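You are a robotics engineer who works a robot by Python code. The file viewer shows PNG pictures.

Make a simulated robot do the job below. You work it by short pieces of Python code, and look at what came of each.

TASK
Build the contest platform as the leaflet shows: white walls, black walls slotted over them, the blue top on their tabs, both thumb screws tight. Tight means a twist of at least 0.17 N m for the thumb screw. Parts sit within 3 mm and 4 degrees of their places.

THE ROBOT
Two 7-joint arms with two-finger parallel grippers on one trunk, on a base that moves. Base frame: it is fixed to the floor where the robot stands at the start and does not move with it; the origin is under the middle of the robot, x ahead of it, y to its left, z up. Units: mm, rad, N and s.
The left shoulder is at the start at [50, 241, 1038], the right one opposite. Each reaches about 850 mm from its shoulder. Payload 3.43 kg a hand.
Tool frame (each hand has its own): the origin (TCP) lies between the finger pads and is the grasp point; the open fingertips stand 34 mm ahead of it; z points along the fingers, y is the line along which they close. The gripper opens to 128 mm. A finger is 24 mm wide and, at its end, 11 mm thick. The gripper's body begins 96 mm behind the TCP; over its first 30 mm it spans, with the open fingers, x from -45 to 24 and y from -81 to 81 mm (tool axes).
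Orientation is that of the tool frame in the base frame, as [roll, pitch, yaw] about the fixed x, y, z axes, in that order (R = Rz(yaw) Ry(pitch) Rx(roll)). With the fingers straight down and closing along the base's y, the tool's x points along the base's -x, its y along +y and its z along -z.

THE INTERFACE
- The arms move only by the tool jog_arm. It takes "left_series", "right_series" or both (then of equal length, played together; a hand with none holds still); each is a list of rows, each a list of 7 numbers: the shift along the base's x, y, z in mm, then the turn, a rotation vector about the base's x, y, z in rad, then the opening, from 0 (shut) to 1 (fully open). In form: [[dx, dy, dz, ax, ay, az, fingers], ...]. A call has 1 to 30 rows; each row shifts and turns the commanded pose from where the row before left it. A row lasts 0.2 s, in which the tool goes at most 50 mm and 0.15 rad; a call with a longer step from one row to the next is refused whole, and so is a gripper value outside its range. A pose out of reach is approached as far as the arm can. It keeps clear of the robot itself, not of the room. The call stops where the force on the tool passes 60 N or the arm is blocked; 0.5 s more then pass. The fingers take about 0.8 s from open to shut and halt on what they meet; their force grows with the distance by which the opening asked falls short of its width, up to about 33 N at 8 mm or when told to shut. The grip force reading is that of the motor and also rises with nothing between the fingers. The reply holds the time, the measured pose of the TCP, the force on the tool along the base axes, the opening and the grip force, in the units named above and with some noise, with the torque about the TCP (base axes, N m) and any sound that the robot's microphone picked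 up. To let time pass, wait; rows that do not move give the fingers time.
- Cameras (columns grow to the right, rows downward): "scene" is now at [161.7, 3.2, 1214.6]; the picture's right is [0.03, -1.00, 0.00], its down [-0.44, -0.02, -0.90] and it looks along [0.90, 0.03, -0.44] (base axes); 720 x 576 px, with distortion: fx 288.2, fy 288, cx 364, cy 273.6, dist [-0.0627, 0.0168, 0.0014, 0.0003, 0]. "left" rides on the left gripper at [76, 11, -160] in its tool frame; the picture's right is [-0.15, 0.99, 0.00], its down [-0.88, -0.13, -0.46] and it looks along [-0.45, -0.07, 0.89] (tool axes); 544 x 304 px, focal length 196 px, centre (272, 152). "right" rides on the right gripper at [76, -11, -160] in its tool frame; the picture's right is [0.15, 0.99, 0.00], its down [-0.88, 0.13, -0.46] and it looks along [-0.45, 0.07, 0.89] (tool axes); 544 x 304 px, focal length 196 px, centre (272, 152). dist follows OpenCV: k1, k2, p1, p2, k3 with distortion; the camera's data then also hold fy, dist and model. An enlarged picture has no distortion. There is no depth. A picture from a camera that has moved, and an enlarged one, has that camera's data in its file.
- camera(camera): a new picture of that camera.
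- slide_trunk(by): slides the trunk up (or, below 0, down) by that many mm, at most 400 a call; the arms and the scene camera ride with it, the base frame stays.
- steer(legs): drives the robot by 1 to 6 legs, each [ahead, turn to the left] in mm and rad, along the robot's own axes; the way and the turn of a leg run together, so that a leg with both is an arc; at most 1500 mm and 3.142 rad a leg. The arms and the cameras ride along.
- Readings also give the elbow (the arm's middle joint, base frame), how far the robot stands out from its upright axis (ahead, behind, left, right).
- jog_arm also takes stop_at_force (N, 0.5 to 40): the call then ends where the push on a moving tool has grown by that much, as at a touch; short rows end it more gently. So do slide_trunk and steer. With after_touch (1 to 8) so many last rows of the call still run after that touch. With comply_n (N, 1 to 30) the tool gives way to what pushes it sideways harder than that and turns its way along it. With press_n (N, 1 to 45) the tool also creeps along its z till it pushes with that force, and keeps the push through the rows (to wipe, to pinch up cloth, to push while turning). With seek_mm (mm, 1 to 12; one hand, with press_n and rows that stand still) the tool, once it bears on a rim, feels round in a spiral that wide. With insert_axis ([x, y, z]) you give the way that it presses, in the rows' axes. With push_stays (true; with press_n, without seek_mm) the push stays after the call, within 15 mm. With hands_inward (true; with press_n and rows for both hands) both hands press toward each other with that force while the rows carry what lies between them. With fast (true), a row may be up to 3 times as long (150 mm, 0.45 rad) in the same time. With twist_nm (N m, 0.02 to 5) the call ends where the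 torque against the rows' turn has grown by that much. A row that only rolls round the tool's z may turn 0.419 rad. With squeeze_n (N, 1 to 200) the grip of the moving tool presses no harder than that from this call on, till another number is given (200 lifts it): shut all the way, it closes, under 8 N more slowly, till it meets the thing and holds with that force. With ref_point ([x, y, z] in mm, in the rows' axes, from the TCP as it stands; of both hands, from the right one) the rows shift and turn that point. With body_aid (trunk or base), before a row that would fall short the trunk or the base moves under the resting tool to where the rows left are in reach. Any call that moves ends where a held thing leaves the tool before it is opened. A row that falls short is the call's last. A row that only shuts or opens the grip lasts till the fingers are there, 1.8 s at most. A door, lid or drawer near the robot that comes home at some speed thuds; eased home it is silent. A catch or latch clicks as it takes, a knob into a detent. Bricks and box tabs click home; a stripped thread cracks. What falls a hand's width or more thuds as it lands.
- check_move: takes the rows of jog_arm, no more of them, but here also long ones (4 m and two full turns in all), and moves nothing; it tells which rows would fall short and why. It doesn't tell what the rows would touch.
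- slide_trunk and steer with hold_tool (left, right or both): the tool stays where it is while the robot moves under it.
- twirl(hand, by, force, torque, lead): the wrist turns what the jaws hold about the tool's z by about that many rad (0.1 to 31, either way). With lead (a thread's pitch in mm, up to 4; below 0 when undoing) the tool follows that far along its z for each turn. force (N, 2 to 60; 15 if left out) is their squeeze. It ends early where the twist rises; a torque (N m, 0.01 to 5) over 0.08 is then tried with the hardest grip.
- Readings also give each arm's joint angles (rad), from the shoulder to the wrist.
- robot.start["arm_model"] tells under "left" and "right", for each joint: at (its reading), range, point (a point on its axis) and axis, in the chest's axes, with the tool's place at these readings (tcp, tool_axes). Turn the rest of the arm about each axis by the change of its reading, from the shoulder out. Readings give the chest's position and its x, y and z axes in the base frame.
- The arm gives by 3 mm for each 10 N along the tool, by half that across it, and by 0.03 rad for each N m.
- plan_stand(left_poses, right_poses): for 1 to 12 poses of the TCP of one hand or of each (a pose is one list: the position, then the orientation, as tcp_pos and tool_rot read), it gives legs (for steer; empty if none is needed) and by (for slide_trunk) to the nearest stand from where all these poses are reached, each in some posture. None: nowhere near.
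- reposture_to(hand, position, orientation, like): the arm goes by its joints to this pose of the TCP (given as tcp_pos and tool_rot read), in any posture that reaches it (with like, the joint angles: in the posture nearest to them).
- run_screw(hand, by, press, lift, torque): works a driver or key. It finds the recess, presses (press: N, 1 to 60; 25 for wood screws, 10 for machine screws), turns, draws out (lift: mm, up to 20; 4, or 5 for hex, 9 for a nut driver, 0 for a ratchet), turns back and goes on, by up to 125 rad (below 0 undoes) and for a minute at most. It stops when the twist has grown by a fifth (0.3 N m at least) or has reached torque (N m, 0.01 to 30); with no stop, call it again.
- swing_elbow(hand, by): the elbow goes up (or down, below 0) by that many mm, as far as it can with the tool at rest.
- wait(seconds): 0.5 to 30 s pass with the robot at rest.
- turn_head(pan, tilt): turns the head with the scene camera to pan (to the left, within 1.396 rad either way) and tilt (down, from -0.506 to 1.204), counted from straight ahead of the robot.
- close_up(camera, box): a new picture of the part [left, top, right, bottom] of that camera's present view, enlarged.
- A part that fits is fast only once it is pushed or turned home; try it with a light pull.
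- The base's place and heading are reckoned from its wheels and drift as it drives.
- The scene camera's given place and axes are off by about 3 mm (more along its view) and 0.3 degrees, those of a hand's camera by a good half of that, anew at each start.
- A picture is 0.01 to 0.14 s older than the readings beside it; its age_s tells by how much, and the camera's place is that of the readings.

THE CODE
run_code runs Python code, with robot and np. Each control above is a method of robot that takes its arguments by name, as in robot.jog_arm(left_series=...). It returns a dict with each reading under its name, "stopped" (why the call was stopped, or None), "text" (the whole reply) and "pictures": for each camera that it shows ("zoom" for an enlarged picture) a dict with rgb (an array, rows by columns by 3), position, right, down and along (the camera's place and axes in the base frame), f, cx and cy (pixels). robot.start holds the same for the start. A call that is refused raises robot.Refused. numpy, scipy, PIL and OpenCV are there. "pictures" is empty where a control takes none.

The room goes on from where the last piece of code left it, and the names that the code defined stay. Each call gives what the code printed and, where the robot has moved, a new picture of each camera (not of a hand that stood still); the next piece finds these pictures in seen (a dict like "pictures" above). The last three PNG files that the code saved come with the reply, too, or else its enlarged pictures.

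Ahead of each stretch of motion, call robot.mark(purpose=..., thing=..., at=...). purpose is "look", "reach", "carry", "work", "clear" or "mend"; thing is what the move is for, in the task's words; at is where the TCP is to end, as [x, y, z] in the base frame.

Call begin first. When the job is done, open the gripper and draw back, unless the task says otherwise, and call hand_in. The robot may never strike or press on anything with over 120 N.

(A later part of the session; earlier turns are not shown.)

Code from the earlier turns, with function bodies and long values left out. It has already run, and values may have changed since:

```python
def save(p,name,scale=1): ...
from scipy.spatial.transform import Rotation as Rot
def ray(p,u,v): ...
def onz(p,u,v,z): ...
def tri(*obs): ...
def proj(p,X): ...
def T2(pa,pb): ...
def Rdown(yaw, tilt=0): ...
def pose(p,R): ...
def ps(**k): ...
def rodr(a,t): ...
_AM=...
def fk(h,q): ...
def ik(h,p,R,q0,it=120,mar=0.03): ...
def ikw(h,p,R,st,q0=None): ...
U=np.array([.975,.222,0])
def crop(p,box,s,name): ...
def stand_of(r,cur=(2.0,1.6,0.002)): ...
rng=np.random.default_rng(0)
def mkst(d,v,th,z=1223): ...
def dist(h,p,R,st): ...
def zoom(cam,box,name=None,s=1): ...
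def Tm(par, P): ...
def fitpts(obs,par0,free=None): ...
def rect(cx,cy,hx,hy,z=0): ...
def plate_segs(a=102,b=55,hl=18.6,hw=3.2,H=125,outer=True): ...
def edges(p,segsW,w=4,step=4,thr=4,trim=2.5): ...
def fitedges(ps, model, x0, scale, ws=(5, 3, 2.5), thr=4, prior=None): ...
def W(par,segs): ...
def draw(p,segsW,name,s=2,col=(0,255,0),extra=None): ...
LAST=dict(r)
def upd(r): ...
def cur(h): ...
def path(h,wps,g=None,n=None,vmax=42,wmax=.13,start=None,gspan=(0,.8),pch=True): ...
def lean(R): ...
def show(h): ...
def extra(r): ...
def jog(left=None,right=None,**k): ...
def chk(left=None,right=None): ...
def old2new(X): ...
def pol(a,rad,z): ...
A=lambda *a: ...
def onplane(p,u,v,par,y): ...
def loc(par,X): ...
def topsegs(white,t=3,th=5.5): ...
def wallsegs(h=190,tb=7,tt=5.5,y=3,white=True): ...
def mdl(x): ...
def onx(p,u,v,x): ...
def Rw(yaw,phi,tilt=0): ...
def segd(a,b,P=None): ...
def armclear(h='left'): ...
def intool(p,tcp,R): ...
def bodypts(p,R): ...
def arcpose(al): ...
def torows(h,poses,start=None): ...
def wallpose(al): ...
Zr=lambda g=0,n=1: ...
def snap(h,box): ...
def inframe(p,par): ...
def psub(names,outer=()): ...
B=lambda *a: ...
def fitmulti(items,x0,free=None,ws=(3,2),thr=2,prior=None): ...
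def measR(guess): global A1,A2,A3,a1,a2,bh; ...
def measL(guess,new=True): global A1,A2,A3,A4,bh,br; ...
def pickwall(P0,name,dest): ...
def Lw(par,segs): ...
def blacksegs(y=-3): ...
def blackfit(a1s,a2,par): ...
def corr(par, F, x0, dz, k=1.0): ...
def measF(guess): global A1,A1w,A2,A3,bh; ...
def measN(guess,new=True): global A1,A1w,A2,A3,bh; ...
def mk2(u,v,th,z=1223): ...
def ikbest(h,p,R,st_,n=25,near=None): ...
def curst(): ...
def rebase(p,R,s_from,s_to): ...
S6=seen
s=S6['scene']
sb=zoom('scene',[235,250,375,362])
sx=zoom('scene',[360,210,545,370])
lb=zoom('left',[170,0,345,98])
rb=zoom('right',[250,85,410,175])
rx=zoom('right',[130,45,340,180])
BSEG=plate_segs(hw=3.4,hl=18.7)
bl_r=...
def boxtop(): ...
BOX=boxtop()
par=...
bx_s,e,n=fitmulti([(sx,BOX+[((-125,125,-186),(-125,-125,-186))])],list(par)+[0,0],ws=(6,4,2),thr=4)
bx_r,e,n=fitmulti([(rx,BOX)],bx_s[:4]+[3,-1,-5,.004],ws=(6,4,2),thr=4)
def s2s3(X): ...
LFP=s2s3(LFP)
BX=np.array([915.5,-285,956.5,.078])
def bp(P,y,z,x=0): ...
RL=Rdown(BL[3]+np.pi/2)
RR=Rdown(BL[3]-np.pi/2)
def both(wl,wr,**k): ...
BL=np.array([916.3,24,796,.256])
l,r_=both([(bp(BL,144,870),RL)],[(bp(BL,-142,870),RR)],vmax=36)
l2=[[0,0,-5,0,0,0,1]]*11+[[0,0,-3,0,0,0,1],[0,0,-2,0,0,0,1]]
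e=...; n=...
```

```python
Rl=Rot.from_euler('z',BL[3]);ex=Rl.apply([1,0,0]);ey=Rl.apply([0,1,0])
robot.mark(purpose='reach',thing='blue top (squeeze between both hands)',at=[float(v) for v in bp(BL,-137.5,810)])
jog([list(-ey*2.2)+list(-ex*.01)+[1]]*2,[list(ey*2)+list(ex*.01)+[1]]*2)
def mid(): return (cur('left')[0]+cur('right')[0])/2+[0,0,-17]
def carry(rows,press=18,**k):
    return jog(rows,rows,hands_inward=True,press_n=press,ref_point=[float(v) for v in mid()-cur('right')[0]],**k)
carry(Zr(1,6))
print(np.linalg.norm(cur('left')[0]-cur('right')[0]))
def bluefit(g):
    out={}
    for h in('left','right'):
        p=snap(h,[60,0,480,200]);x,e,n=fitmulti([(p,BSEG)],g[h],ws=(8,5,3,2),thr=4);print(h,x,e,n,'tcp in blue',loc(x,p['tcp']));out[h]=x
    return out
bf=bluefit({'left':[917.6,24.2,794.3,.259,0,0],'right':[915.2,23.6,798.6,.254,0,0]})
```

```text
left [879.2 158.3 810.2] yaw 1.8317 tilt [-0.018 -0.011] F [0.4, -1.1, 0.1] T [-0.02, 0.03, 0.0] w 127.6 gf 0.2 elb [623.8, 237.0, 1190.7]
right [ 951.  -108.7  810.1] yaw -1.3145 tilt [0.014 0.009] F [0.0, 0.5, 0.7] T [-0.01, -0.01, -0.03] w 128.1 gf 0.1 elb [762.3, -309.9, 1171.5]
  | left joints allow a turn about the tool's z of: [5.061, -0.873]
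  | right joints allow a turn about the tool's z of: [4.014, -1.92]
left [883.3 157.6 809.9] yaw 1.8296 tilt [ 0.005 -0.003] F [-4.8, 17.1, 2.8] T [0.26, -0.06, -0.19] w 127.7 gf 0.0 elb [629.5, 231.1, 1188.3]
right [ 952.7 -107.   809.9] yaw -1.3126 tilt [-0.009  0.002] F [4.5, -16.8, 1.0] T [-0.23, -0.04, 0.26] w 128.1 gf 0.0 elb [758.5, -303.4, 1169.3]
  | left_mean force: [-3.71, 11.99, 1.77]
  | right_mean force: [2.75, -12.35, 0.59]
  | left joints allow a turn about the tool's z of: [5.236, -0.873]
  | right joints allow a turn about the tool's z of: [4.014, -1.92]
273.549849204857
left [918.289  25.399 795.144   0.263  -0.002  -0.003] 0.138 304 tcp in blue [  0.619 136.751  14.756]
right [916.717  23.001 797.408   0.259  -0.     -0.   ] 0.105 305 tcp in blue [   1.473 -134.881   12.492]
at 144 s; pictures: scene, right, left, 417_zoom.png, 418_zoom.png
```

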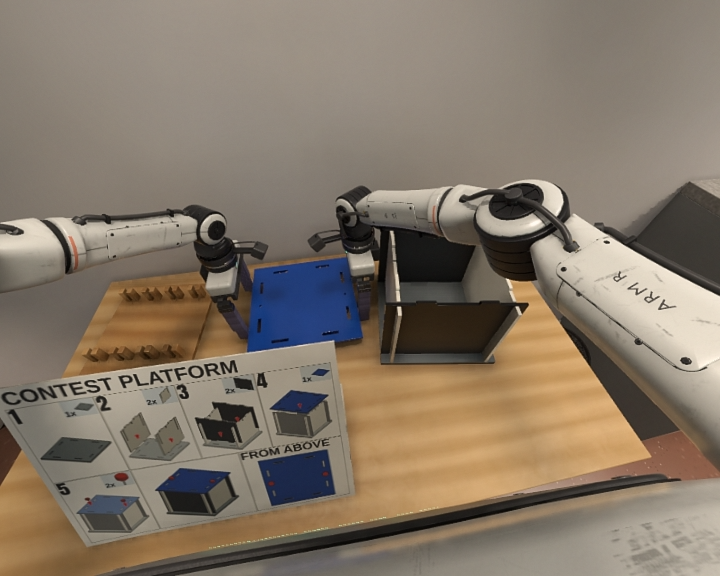

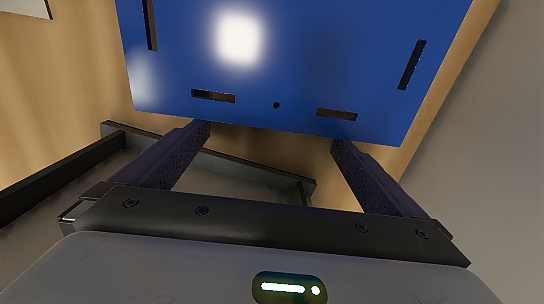

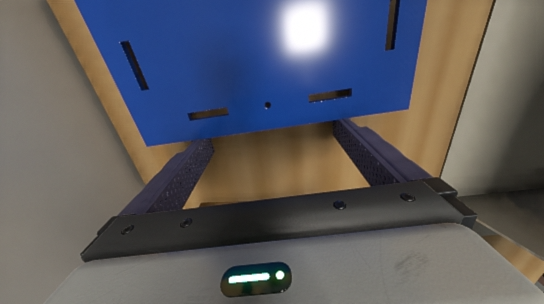

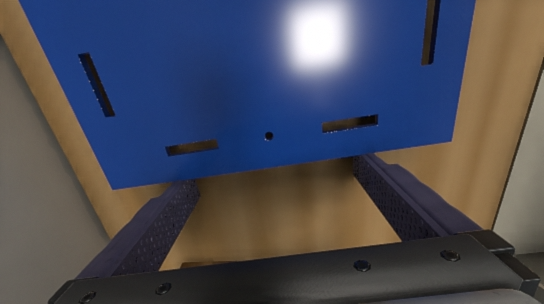

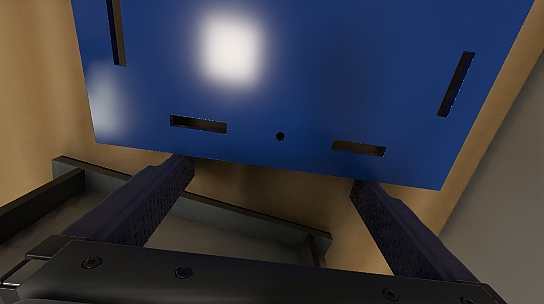

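```python
robot.mark(purpose='carry',thing='blue top',at=[float(v) for v in bp(BX,-136.5,976)])
carry([[0,0,2,0,0,0,1],[0,0,4,0,0,0,1],[0,0,4,0,0,0,1]]+Zr(1,3),press=20)
g={h:bf[h]+[0,0,9.5,0,0,0] for h in bf}
bf=bluefit(g)
zoom('scene',[215,225,395,369],'a.png',1.5);
```

```text
left [882.  156.3 817.5] yaw 1.8326 tilt [0.009 0.002] F [-5.3, 18.8, -3.1] T [0.32, 0.02, -0.18] w 127.7 gf 0.2 elb [631.5, 234.9, 1192.2]
right [ 952.7 -108.5  818.6] yaw -1.3097 tilt [-0.013  0.003] F [5.5, -19.1, -2.1] T [-0.36, -0.04, 0.31] w 128.1 gf 0.0 elb [761.9, -300.7, 1168.7]
  | left_mean force: [-4.64, 19.45, -2.1]
  | right_mean force: [4.69, -18.94, -2.32]
  | left joints allow a turn about the tool's z of: [5.236, -0.873]
  | right joints allow a turn about the tool's z of: [4.014, -2.094]
left [919.     26.218 802.78    0.265  -0.004   0.003] 0.115 302 tcp in blue [ -1.595 135.232  14.72 ]
right [916.56   23.496 805.585   0.262  -0.003   0.004] 0.114 305 tcp in blue [   0.742 -136.853   13.015]
at 145 s; pictures: scene, right, left, a.png
```

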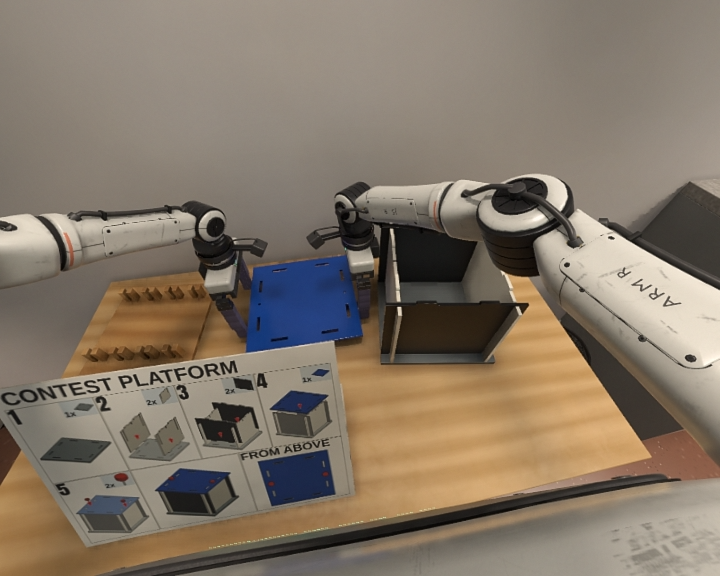

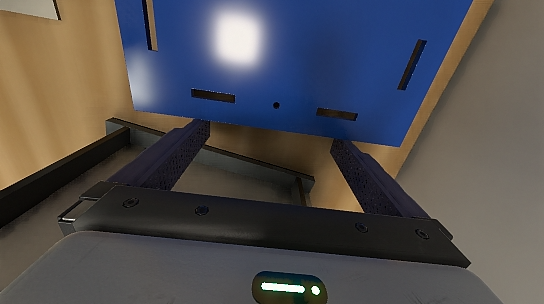

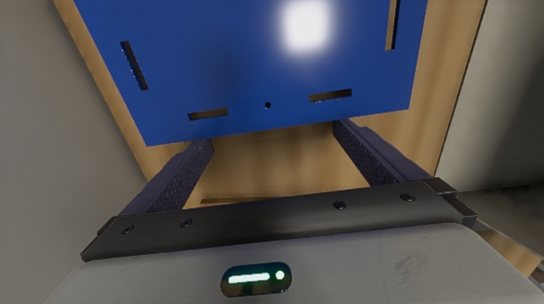

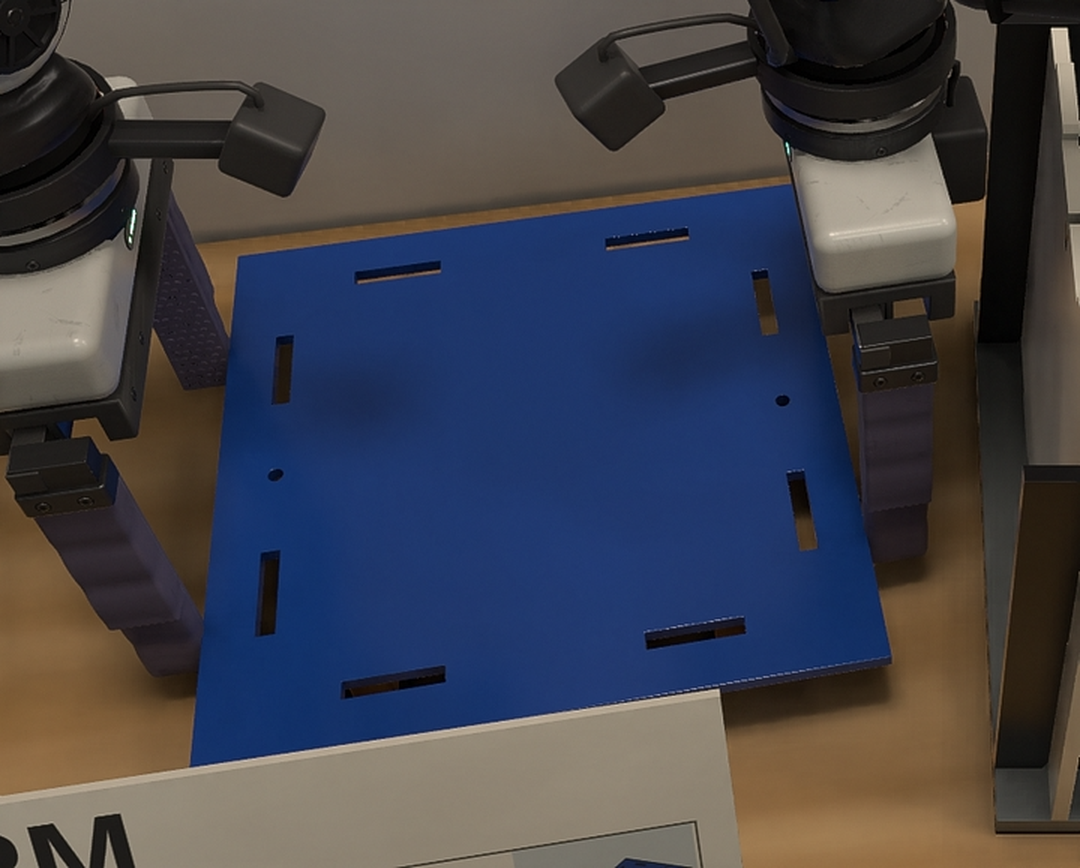

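```python
l,r_=both([(cur('left')[0]+[0,5,205],None),(bp(BX,137,1022),Rdown(BX[3]+np.pi/2)),(bp(BX,137,970),None)],[(cur('right')[0]+[0,5,205],None),(bp(BX,-137,1022),Rdown(BX[3]-np.pi/2)),(bp(BX,-137,970),None)],vmax=30)
if 'every row' in chk(l,r_):
    I=Rot.identity()
    rows=path('right',[([-3,4,206],I)],start=(np.zeros(3),I),vmax=22)
    z0=mid()
    carry(rows+Zr(1,2),press=20)
    d=mid()-z0;bf=bluefit({h:bf[h]+[*d,0,0,0] for h in bf});armclear()
    zoom('scene',[195,130,415,306],'a.png',1.2);
```

```text
every row is in reach
left [ 880.3  161.3 1023. ] yaw 1.8286 tilt [0.004 0.003] F [-5.3, 18.6, -2.6] T [0.35, 0.0, -0.34] w 127.7 gf 0.2 elb [599.3, 267.1, 1290.7]
right [ 948.7 -102.7 1023.9] yaw -1.3127 tilt [-0.011  0.006] F [5.0, -18.9, -2.9] T [-0.39, -0.01, 0.3] w 128.1 gf 0.1 elb [767.8, -336.5, 1293.2]
  | left_mean force: [-4.99, 19.38, -1.67]
  | right_mean force: [4.74, -19.47, -2.14]
  | left joints allow a turn about the tool's z of: [5.236, -0.698]
  | right joints allow a turn about the tool's z of: [4.014, -2.094]
left [ 913.472   30.043 1006.882    0.265   -0.004    0.006] 0.096 289 tcp in blue [  2.381 135.363  16.118]
right [ 914.007   27.732 1010.682    0.258   -0.002    0.005] 0.163 291 tcp in blue [   0.243 -134.967   13.218]
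leaflet clearance upper/fore/hand 255 261 248 q [1.841, 0.501, -1.941, 1.21, 1.874, -1.445, 2.253]
at 148 s; pictures: scene, right, left, a.png
```

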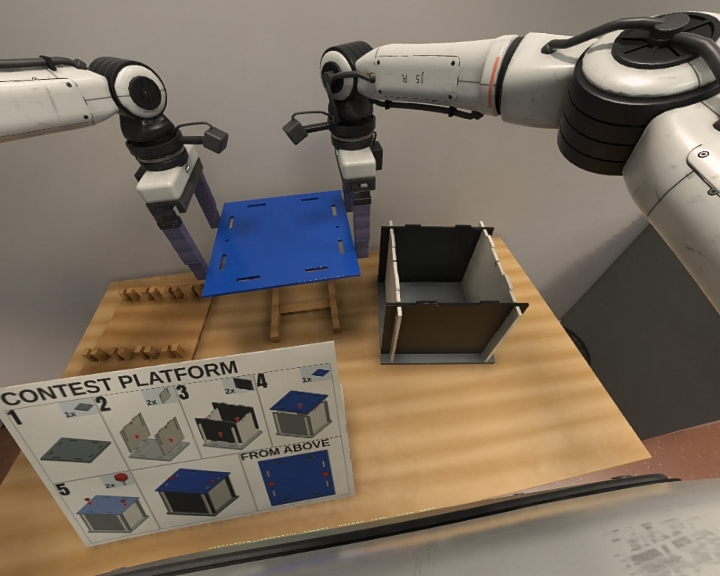

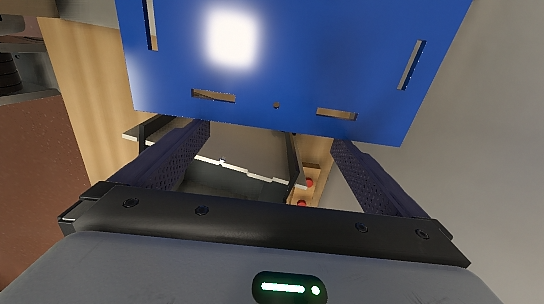

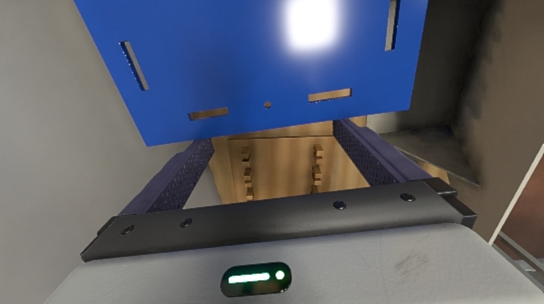

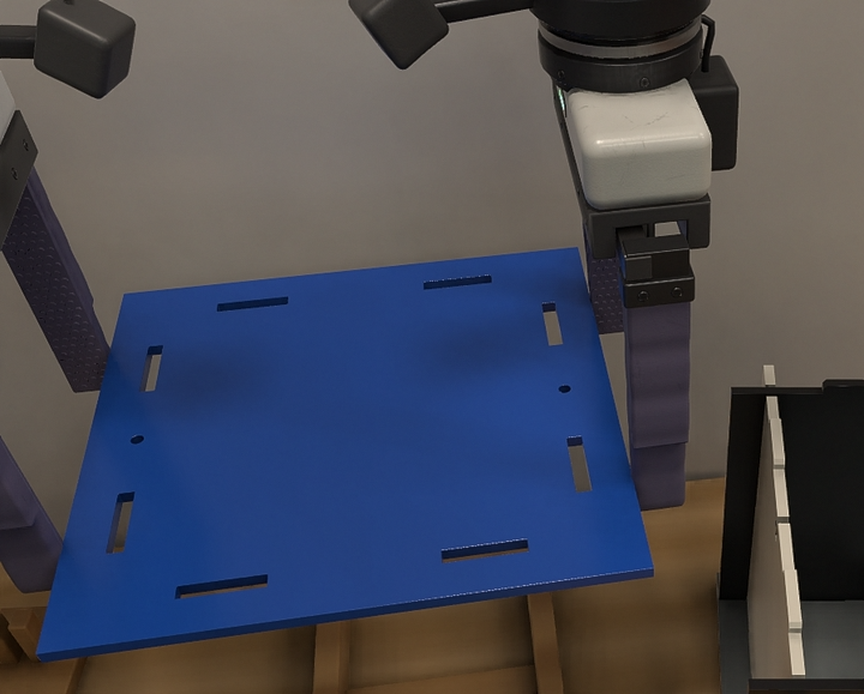

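```python
c0=(bf['left']+bf['right'])/2
D=BX[:3]-c0[:3];dyaw=BX[3]-c0[3];Rq=Rot.from_euler('z',dyaw)*Rot.from_rotvec([.002,-.003,0])
rows=path('right',[([D[0],D[1]+8,0],Rq),([D[0],D[1],977-c0[2]],Rq)],start=(np.zeros(3),I),vmax=22)
print(np.cumsum(np.array(rows)[:,:3],0)[-5:],D)
carry(rows+Zr(1,2),press=20);armclear();armclear('right')
m=mid();print(m)
bf=bluefit({'left':[m[0],m[1]+1,m[2]+1,BX[3]+.003,0,0],'right':[m[0],m[1]-1,m[2]+4,BX[3]-.003,0,0]})
T2_=zoom('scene',[360,205,560,365],'a.png',2)
TLp=snap('left',[110,0,430,170]);save(TLp,'b.png',2.5);TRp=snap('right',[110,0,450,170]);save(TRp,'c.png',2.5)
```

```text
[[   1.688 -278.168    0.   ]
 [   1.754 -299.242    0.   ]
 [   1.761 -310.867  -13.058]
 [   1.761 -313.082  -26.578]
 [   1.761 -313.888  -31.782]] [   1.761 -313.888  -52.282]
left [ 906.1 -167.4 1026.7] yaw 1.6555 tilt [-0.015  0.003] F [0.4, 0.3, 0.4] T [0.0, 0.01, 0.01] w 127.6 gf 0.0 elb [665.3, 15.0, 1258.6]
right [ 918.  -363.2 1025.3] yaw -1.4986 tilt [0.025 0.002] F [0.2, 0.1, 0.7] T [0.0, -0.01, -0.02] w 128.1 gf 0.0 elb [707.5, -578.2, 1297.1]
STOPPED stopped in row 17 (right hand): the arm was blocked; the commanded pose is now the measured one
  | left hand out of reach, approached as far as the arm can: row 16 (row 16: joint 2 at its end (1 is at the shoulder); short by 9.0 mm and 0.0 rad)
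  | left joints allow a turn about the tool's z of: [5.236, -0.524]
  | right joints allow a turn about the tool's z of: [3.84, -2.094]
  | the left upper arm leant on something, up to 87 N
  | hardest press of base, trunk or arm so far: 81 N
  | stops so far: 1
  | stopped in row 17 (right hand): the arm was blocked; the commanded pose is now the measured one
leaflet clearance upper/fore/hand 228 231 227 q [1.712, -0.346, -1.745, 0.592, 1.847, -1.548, 2.358]
leaflet clearance upper/fore/hand 416 423 348 q [1.988, 0.899, -2.042, 1.6, -1.299, 1.412, -0.805]
[ 912.05 -265.3  1009.  ]
left [ 912.016 -259.085 1004.889    0.065    0.013    0.003] 0.131 18 tcp in blue [ 0.064 91.875 21.811]
right [ 903.751 -268.642  993.964    0.128   -0.216   -0.167] 0.15 48 tcp in blue [  2.016 -95.604  31.336]
at 152 s; hardest press of base, trunk or arm so far: 81 N; pictures: scene, right, left, a.png, b.png, c.png
```

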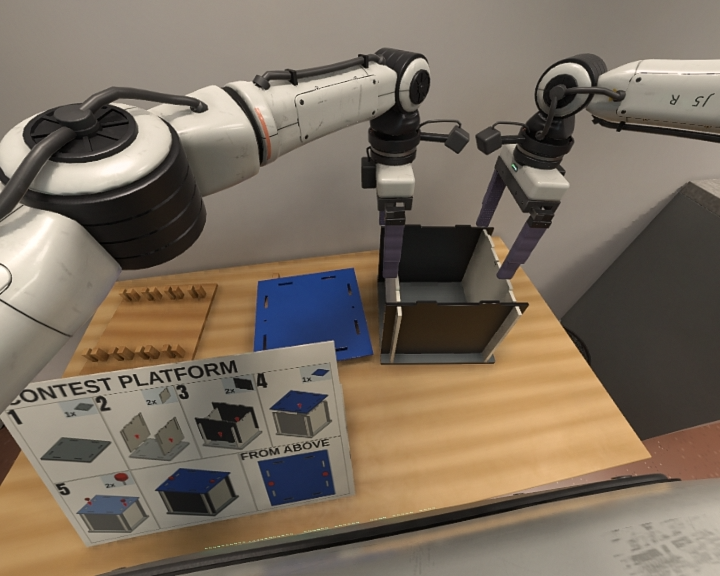

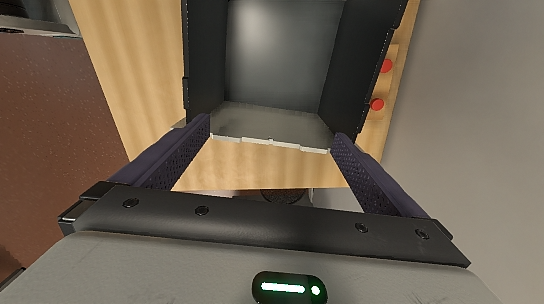

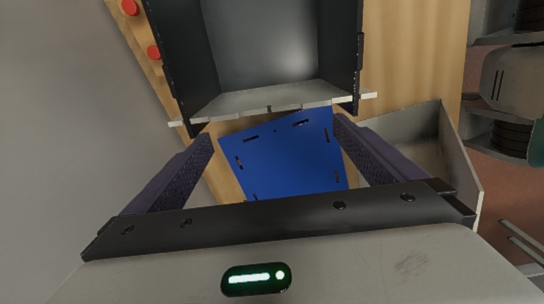

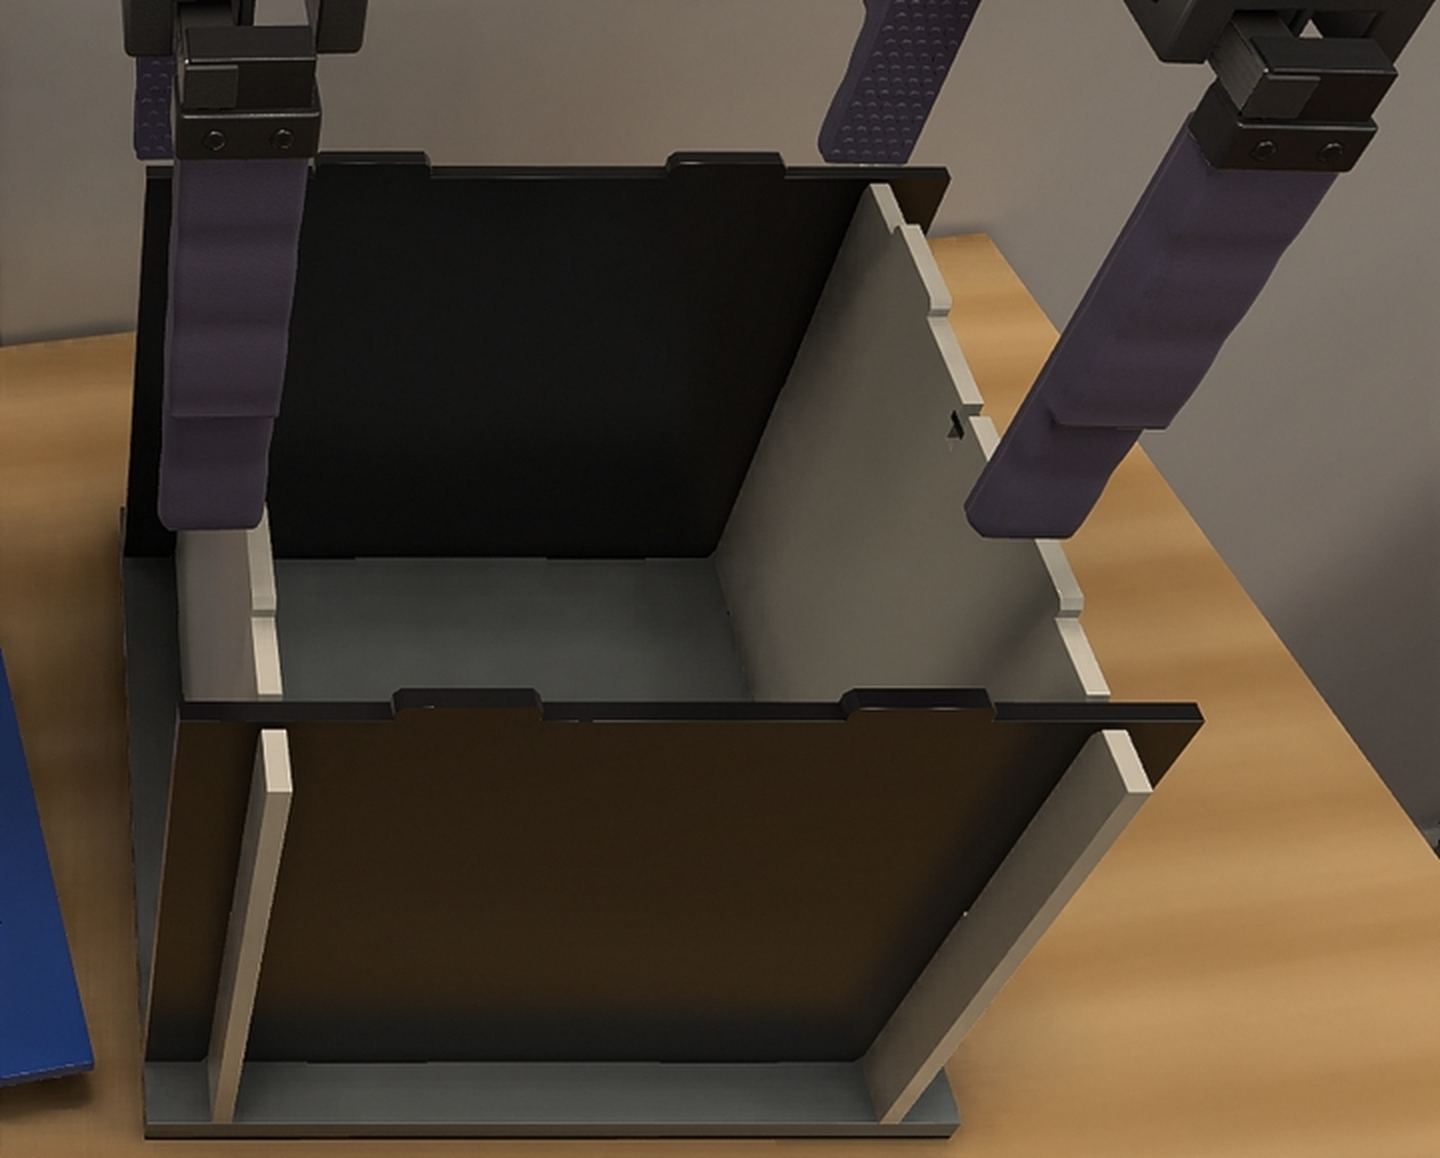

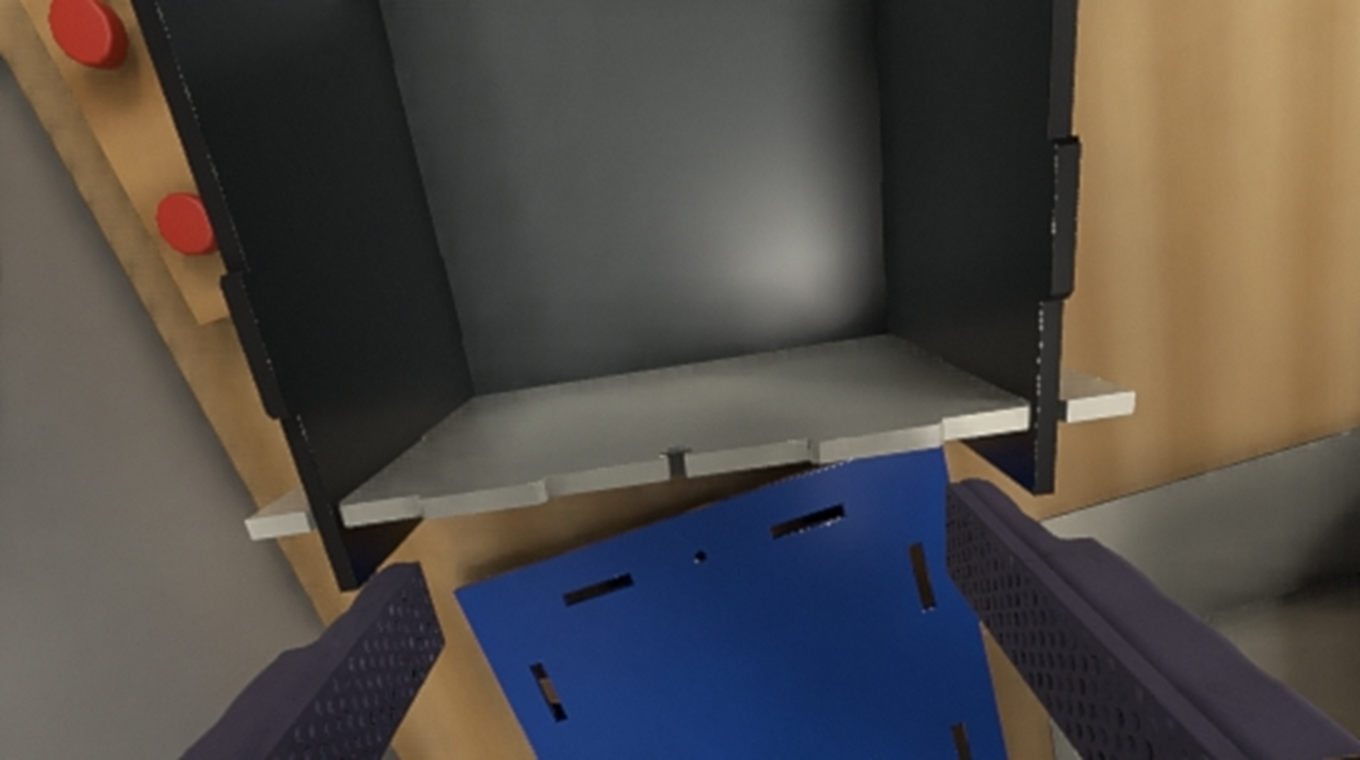

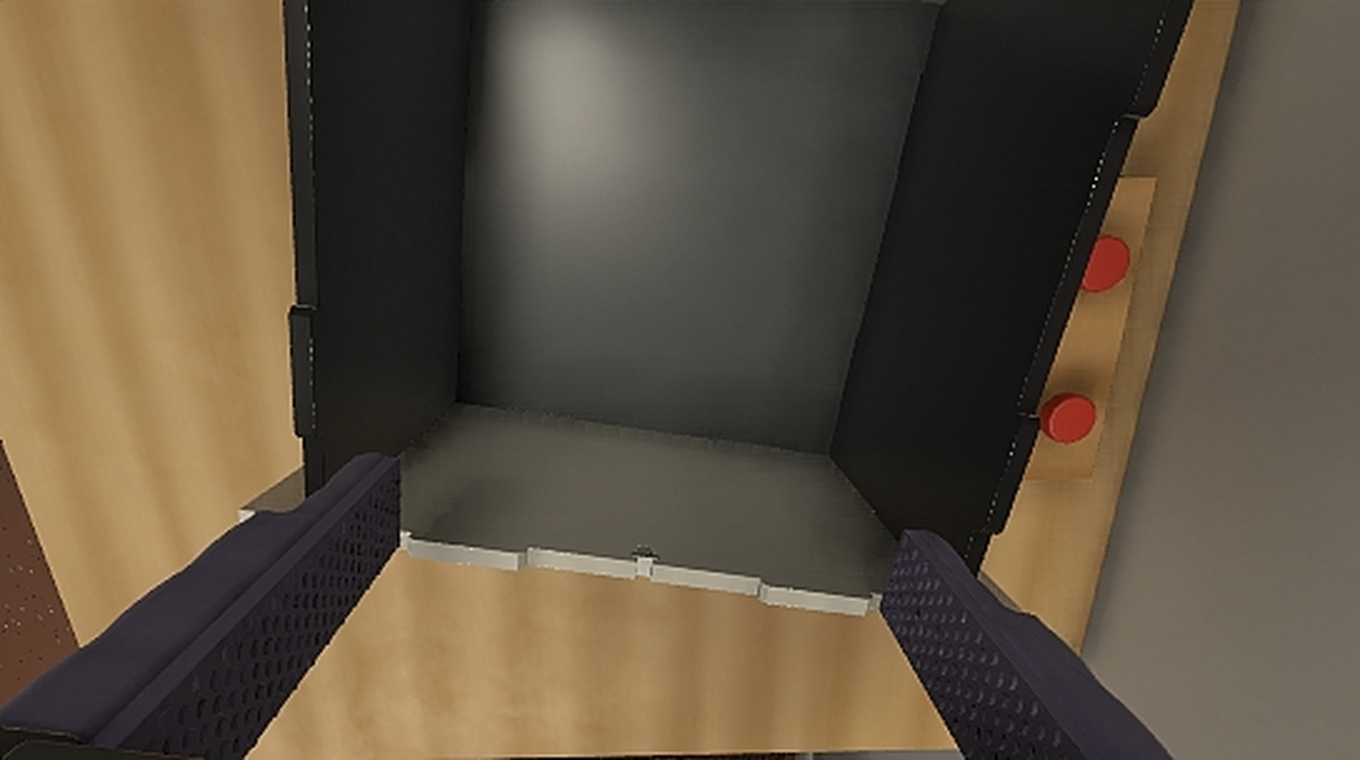

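```python
print(LAST['text'][-900:])
S7=seen;s=S7['scene']
sb=zoom('scene',[240,255,385,371]);sx=zoom('scene',[360,210,545,370])
par,e=fitpts([(s,[(125,125,0),(125,-125,0),(-125,-125,0)],[(258,280.5),(354,267.5),(372.5,353.5)])],[890,0,800,.3]);print(par,e)
x,e,n=fitmulti([(sb,BSEG)],list(par)+[0,0],ws=(9,6,4,2),thr=4);print('blue',x,e,n);bl_s2=x
draw(sb,W(x,BSEG),'a.png',2)
x,e,n=fitmulti([(sx,BOX+[((-125,125,-186),(-125,-125,-186))])],bx_s,ws=(4,2),thr=4);print('box',x,e,n,'was',bx_s)
zoom('left',[200,85,380,205],'b.png',2);
```

```text
3]
right_tool_rot: [3.142, -0.025, 1.643]
right_contact_force: [0.2, 0.1, 0.7]
right_ft_torque: [0.0, -0.01, -0.02]
right_gripper_width: 128.1
right_finger_force: 0.0
right_joint angles: [1.988, 0.899, -2.042, 1.6, -1.299, 1.412, -0.805]
right_elbow: [707.5, -578.2, 1297.1]
left joints allow a turn about the tool's z of: [5.236, -0.524]
right joints allow a turn about the tool's z of: [3.84, -2.094]
the left upper arm leant on something, up to 87 N
trunk travel left (down, up): [-395.0, 6.0]
robot x, y, heading: [366.1, -170.1, 0.223]
stands out: [610.0, 280.0, 306.0, 544.0]
chest position: [365.9, -169.7, 1223.3]
chest axes: [[0.9758, 0.2187, 0.0001], [-0.2187, 0.9758, 0.0004], [0.0, -0.0004, 1.0]]
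head pan, tilt: [-0.148, 0.85]
hardest press of base, trunk or arm so far: 81 N
stops so far: 1
stopped in row 17 (right hand): the arm was blocked; the commanded pose is now the measured one
[876.106   4.136 801.643   0.252] 0.09601840488018003
blue [874.591   2.796 801.662   0.26    0.003  -0.004] 0.088 640
box [ 911.538 -283.214  962.263    0.072    0.003   -0.003] 0.127 595 was [ 911.491 -283.156  962.171    0.072    0.002   -0.003]
at 152 s; hardest press of base, trunk or arm so far: 81 N; pictures: a.png, b.png
```

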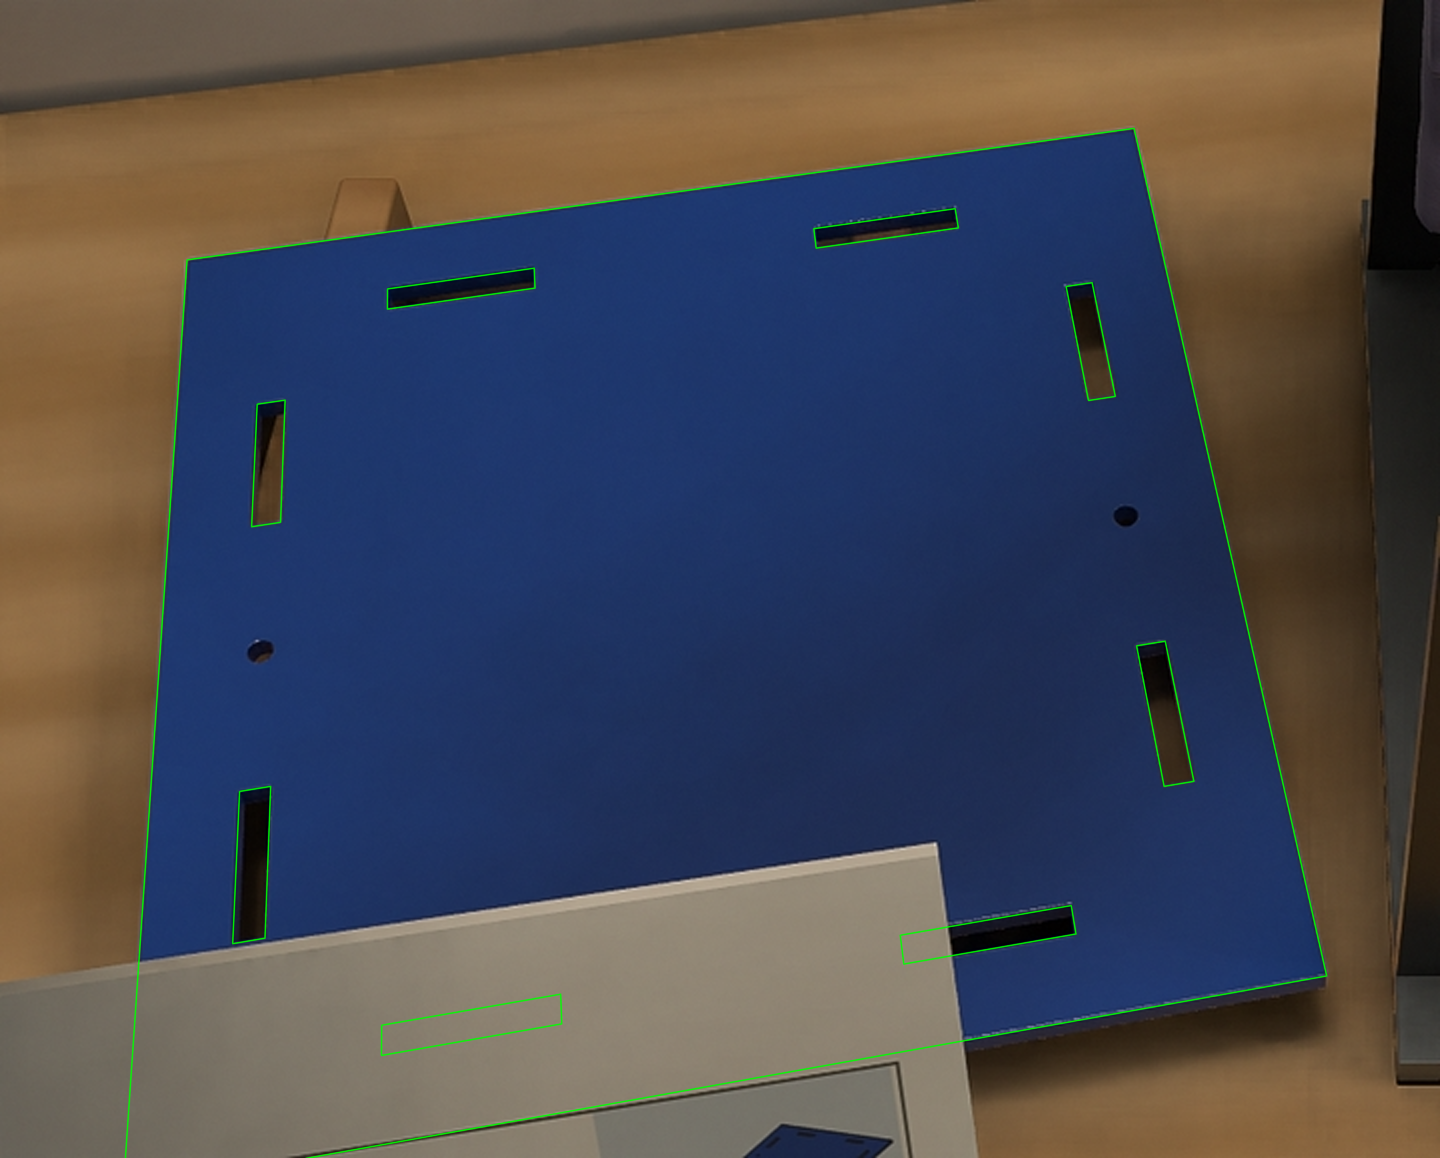

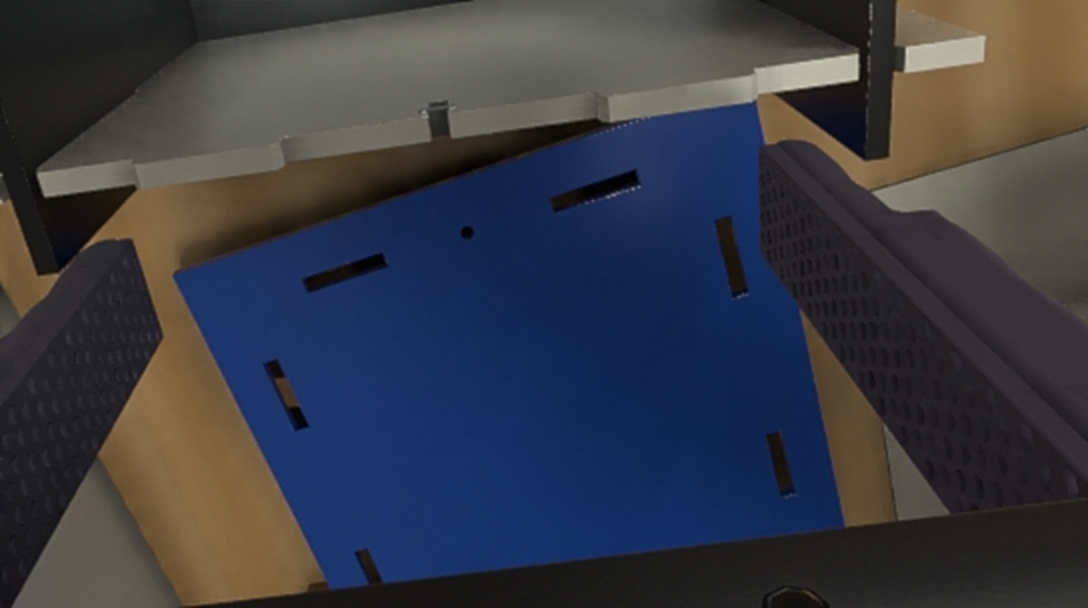

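```python
import glob,os
fs=sorted(glob.glob('*scene*.png'),key=os.path.getmtime);print(fs[-4:])
BL=np.array([879.0,.9,795.6,.268])
for n,uv in dict(Lnear=(274.5,331),Rnear=(336,323.5),Rmid=(331.5,283),Lmid=(277,291)).items(): print(n,loc(bl_s2,onz(s,*uv,795.7)))
print('Lfar',[loc(bl_s2,onz(sb,u/2,180/2,795.7)) for u in(342,398)])
st3=curst();SH3=np.array([st3[0],st3[1],st3[3]])+Rot.from_euler('z',st3[2]).apply([50,241,0])
def scoop(be,th,s_,w_,piv=-63.):
    L=125-piv;E=np.array([piv+L*np.cos(be),-6+L*np.sin(be)])
    t=E+w_/2*np.array([-np.sin(th),np.cos(th)])+(34-s_)*np.array([np.cos(th),np.sin(th)])
    return Tm(BL,[0,t[0],t[1]]),Rw(BL[3],-(np.pi/2-th)),w_/128
q=np.array(LAST['left_joint angles']);d2r=np.pi/180
seq=[(np.array([860,100,1020.]),Rw(.8,-.2),0),(np.array([840,160,900.]),Rw(.268,-.7),0),scoop(0,42*d2r,22,50),scoop(12*d2r,36*d2r,30,36),scoop(27*d2r,28*d2r,48,18),(np.array([840,130,1030.]),Rw(.268,-1.4),0),(bp(BX,111,1010),Rw(.078,-1.5),0),(bp(BX,111,972),Rw(.078,-1.51),0),(bp(BX,150,955),Rw(.078,-1.45),0)]
for p,R,g in seq:
    q,e,el=ikw('left',p,R,st3,q);wr=p-R.apply([0,0,236]);Bd,C=bodypts(p,R)
    print(p,q,round(e,3),'elb',el.round(),'wr',wr.round(),round(np.linalg.norm(wr-SH3)),'clr',segd(SH3,el),segd(el,wr),'low',Bd[:,2].min().round(),C[:,2].min().round())
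```

```text
[]
Lnear [-27.01   82.467  -5.962]
Rnear [-33.07  -56.898  -5.962]
Rmid [ 88.655 -60.647  -5.962]
Lmid [88.514 77.552 -5.962]
Lfar [array([152.243,  87.546,  -5.962]), array([149.395,  72.682,  -5.962])]
[ 860.  100. 1020.] [ 1.736  0.642 -1.724  1.526  1.73  -1.325  1.447] 0.0 elb [ 576.  298. 1263.] wr [ 826.  133. 1251.] 469 clr 235 234 low 1102.0 1157.0
[840. 160. 900.] [ 1.271  0.876 -1.554  1.27   2.163 -1.08   0.181] 0.0 elb [ 512.  341. 1160.] wr [ 800.  307. 1081.] 515 clr 158 108 low 928.0 983.0
[847.968 113.906 816.208] [ 1.049  0.716 -1.496  1.065  2.297 -0.98  -0.062] 0.0 elb [ 530.  307. 1102.] wr [802. 283. 974.] 546 clr 95 40 low 828.0 879.0
[848.932 110.394 845.601] [ 1.033  0.746 -1.435  1.084  2.378 -1.026 -0.106] 0.0 elb [ 522.  313. 1102.] wr [798. 295. 984.] 543 clr 101 42 low 844.0 893.0
[855.718  85.684 876.324] [ 1.002  0.737 -1.368  1.102  2.473 -1.045 -0.143] 0.0 elb [ 521.  311. 1096.] wr [801. 287. 987.] 541 clr 97 38 low 858.0 903.0
[ 840.  130. 1030.] [ 1.029  0.922 -1.188  1.216  2.738 -1.248 -0.12 ] 0.0 elb [ 483.  345. 1125.] wr [ 778.  354. 1070.] 524 clr 150 86 low 975.0 1006.0
[ 906.851 -174.337 1010.   ] [ 1.072  0.208 -1.281  0.939  2.656 -1.012 -0.134] 0.001 elb [ 618.  180. 1081.] wr [ 889.   60. 1027.] 562 clr 53 51 low 944.0 971.0
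[ 906.851 -174.337  972.   ] [ 1.019  0.147 -1.27   0.799  2.663 -1.08  -0.234] 0.0 elb [ 616.  161. 1066.] wr [888.  61. 986.] 578 clr 40 34 low 905.0 931.0
[ 903.812 -135.456  955.   ] [ 1.027  0.221 -1.291  0.811  2.642 -1.119 -0.229] 0.0 elb [ 610.  183. 1069.] wr [886.  98. 983.] 576 clr 43 36 low 894.0 923.0
at 152 s; hardest press of base, trunk or arm so far: 81 N; pictures: none, as the robot has not moved
```

```python
def enum(h,p,R,st_,n=70):
    Rz=Rot.from_euler('z',st_[2]);sh=np.array([st_[0],st_[1],st_[3]])+Rz.apply([50,241 if h=='left' else -241,0]);wr=p-R.apply([0,0,236]);out=[]
    for i in range(n):
        q0=rng.uniform(_AM[h]['rg'][:,0],_AM[h]['rg'][:,1]);q0[0]=rng.uniform(1,2.2);q0[1]=rng.uniform(0,1);q0[3]=1
        q,e,el=ikw(h,p,R,st_,q0)
        if e<2e-3:out.append(np.r_[q,el.round(),segd(sh,el),segd(el,wr)])
    return np.array(sorted(out,key=lambda s:-min(s[-2]-15,s[-1])))
FL=Rot.from_euler('z',np.pi)
for k in (2,4,7):
    p,R,g=seq[k];s_=enum('left',p,R,st3);print(k,p);print(s_[:7])
```

```text
2 [847.968 113.906 816.208]
[[   1.519   -0.105    2.534    1.065   -1.504   -1.385   -1.018  667.     123.    1191.     165.     125.   ]
 [   1.519   -0.105    2.534    1.066   -1.504   -1.385   -1.018  667.     123.    1191.     165.     125.   ]
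 [   1.52    -0.105    2.535    1.067   -1.504   -1.384   -1.018  667.     123.    1191.     166.     125.   ]
 [   1.519   -0.105    2.535    1.066    1.637    1.384    2.124  667.     123.    1191.     165.     125.   ]
 [   1.519   -0.104    2.536    1.065    1.637    1.384    2.124  667.     123.    1191.     165.     125.   ]
 [   1.519   -0.104    2.536    1.066    1.637    1.384    2.124  667.     123.    1191.     165.     125.   ]
 [   1.516   -0.109    2.526    1.066    1.646    1.389    2.124  667.     122.    1190.     165.     124.   ]]
4 [855.718  85.684 876.324]
[[   1.556   -0.106    2.536    1.103    1.748    1.606    2.109  668.     123.    1202.     176.     133.   ]
 [   1.556   -0.106    2.536    1.103    1.748    1.606    2.109  668.     123.    1202.     176.     133.   ]
 [   1.556   -0.106    2.536    1.103    1.748    1.606    2.109  668.     123.    1202.     176.     133.   ]
 [   1.556   -0.106    2.536    1.103    1.748    1.606    2.109  668.     123.    1202.     176.     133.   ]
 [   1.556   -0.106    2.536    1.103    1.748    1.606    2.109  668.     123.    1202.     176.     133.   ]
 [   1.553   -0.11     2.527    1.103    1.756    1.611    2.11   669.     122.    1201.     175.     132.   ]
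 [   1.555   -0.107    2.533    1.102   -1.391   -1.608   -1.032  668.     123.    1202.     176.     132.   ]]
7 [ 906.851 -174.337  972.   ]
[[   1.465   -0.009   -2.536    0.799    0.972    1.202    2.388  664.     130.    1174.     149.     128.   ]
 [   1.464   -0.009   -2.534    0.798   -2.172   -1.202   -0.753  664.     130.    1174.     149.     128.   ]
 [   1.465   -0.009   -2.536    0.798   -2.17    -1.202   -0.753  664.     130.    1174.     149.     128.   ]
 [   1.448    0.014   -2.465    0.799    0.894    1.177    2.407  662.     136.    1170.     145.     125.   ]
 [   1.422    0.042   -2.373    0.799    0.792    1.149    2.435  660.     142.    1163.     138.     121.   ]
 [   1.422    0.043   -2.37     0.799    0.789    1.147    2.436  659.     143.    1163.     138.     121.   ]
 [   1.414    0.051   -2.344    0.799    0.76     1.139    2.445  659.     145.    1161.     136.     119.   ]]
at 152 s; hardest press of base, trunk or arm so far: 81 N; pictures: none, as the robot has not moved
```

```python
U3=np.array([np.cos(.234),np.sin(.234),0]);V3=np.array([-np.sin(.234),np.cos(.234),0])
def ikfix(h,p,R,st_,q0,j3):
    m=_AM[h];old=m['rg'].copy();m['rg'][2]=[j3-.031,j3+.031]
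    try: return ikw(h,p,R,st_,q0)
    finally: m['rg'][:]=old
def fkw(h,q,st_):
    Rz=Rot.from_euler('z',st_[2]).as_matrix();c=np.array([st_[0],st_[1],st_[3]]);t,R,P,A_=fk(h,q);return Rz@t+c,Rot.from_matrix(Rz@R),P@Rz.T+c
PB=(np.array([828,125,965.]),Rw(.268,-.75),0)
for j3 in(-2.5,-2.2):
    q=np.array([1.6,.2,j3,1.2,.8,1.1,2.4])
    for p,R,g in [PB]+seq[2:]:
        q,e,el=ikfix('left',p,R,st3,q,j3);wr=p-R.apply([0,0,236]);print(q,round(e,3),el.round(),segd(SH3,el),segd(el,wr))
        if p is PB[0] and j3==-2.5:qB=q.copy()
qA,e,el=ikfix('left',[800,130,1040],Rdown(1.7),st3,np.array(LAST['left_joint angles']),-1.75);print(qA,e)
for f in np.linspace(0,1,9):
    t,R,P=fkw('left',qA+(qB-qA)*f,st3);tips=t+R.apply([[0,75,34],[0,-75,34]]);print(t.round(),'u',(tips@U3).max().round(),'z',tips[:,2].min().round(),segd(P[3],P[5]),segd(P[5],t))
```

```text
[ 1.942  0.75  -2.501  1.453 -0.169  0.833  2.972] 0.029 [ 537.  323. 1294.] 268 193
[ 1.508  0.544 -2.501  1.065  0.194  0.842  2.574] 0.0 [ 592.  282. 1190.] 162 108
[ 1.533  0.578 -2.499  1.084  0.277  0.917  2.517] 0.0 [ 586.  290. 1197.] 169 112
[ 1.544  0.569 -2.5    1.103  0.418  0.984  2.443] 0.0 [ 588.  288. 1200.] 172 115
[ 1.754  0.782 -2.499  1.217  0.504  1.273  2.49 ] 0.001 [ 538.  331. 1249.] 228 151
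[ 1.578  0.037 -2.501  0.938  0.958  1.145  2.402] 0.0 [ 665.  144. 1210.] 183 157
[ 1.457  0.003 -2.501  0.8    0.934  1.189  2.397] 0.0 [ 663.  133. 1172.] 147 126
[ 1.457  0.075 -2.501  0.812  0.844  1.2    2.413] 0.0 [ 658.  155. 1172.] 147 127
[ 1.716  0.845 -2.201  1.348 -0.35   0.941  2.972] 0.133 [ 526.  340. 1243.] 227 174
[ 1.391  0.64  -2.199  1.066 -0.167  0.84   2.763] 0.0 [ 570.  300. 1166.] 139 90
[ 1.415  0.673 -2.201  1.084 -0.056  0.902  2.692] 0.0 [ 564.  307. 1172.] 147 94
[ 1.423  0.666 -2.199  1.103  0.095  0.948  2.611] 0.0 [ 566.  306. 1174.] 148 97
[ 1.614  0.876 -2.199  1.217  0.269  1.221  2.624] 0.0 [ 518.  345. 1221.] 209 137
[ 1.476  0.138 -2.201  0.938  0.615  1.04   2.52 ] 0.0 [ 656.  170. 1182.] 157 141
[ 1.37   0.089 -2.201  0.8    0.598  1.102  2.496] 0.0 [ 654.  154. 1150.] 125 112
[ 1.37   0.161 -2.201  0.812  0.514  1.121  2.519] 0.0 [ 647.  175. 1150.] 124 111
[ 1.82   0.699 -1.75   1.645  1.759 -1.54   2.406] 6.926965076822688e-05
[ 800.  130. 1040.] u 883.0 z 1006.0 253 163
[ 880.  156. 1031.] u 974.0 z 975.0 248 234
[ 947.  176. 1044.] u 1043.0 z 972.0 242 265
[ 994.  180. 1066.] u 1081.0 z 987.0 234 261
[1015.  165. 1083.] u 1084.0 z 1001.0 226 251
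[1007.  138. 1082.] u 1056.0 z 1000.0 217 241
[ 972.  113. 1056.] u 1001.0 z 975.0 208 231
[ 911.  105. 1012.] u 926.0 z 931.0 200 222
[830. 127. 962.] u 838.0 z 885.0 191 189
at 152 s; hardest press of base, trunk or arm so far: 81 N; pictures: none, as the robot has not moved
```

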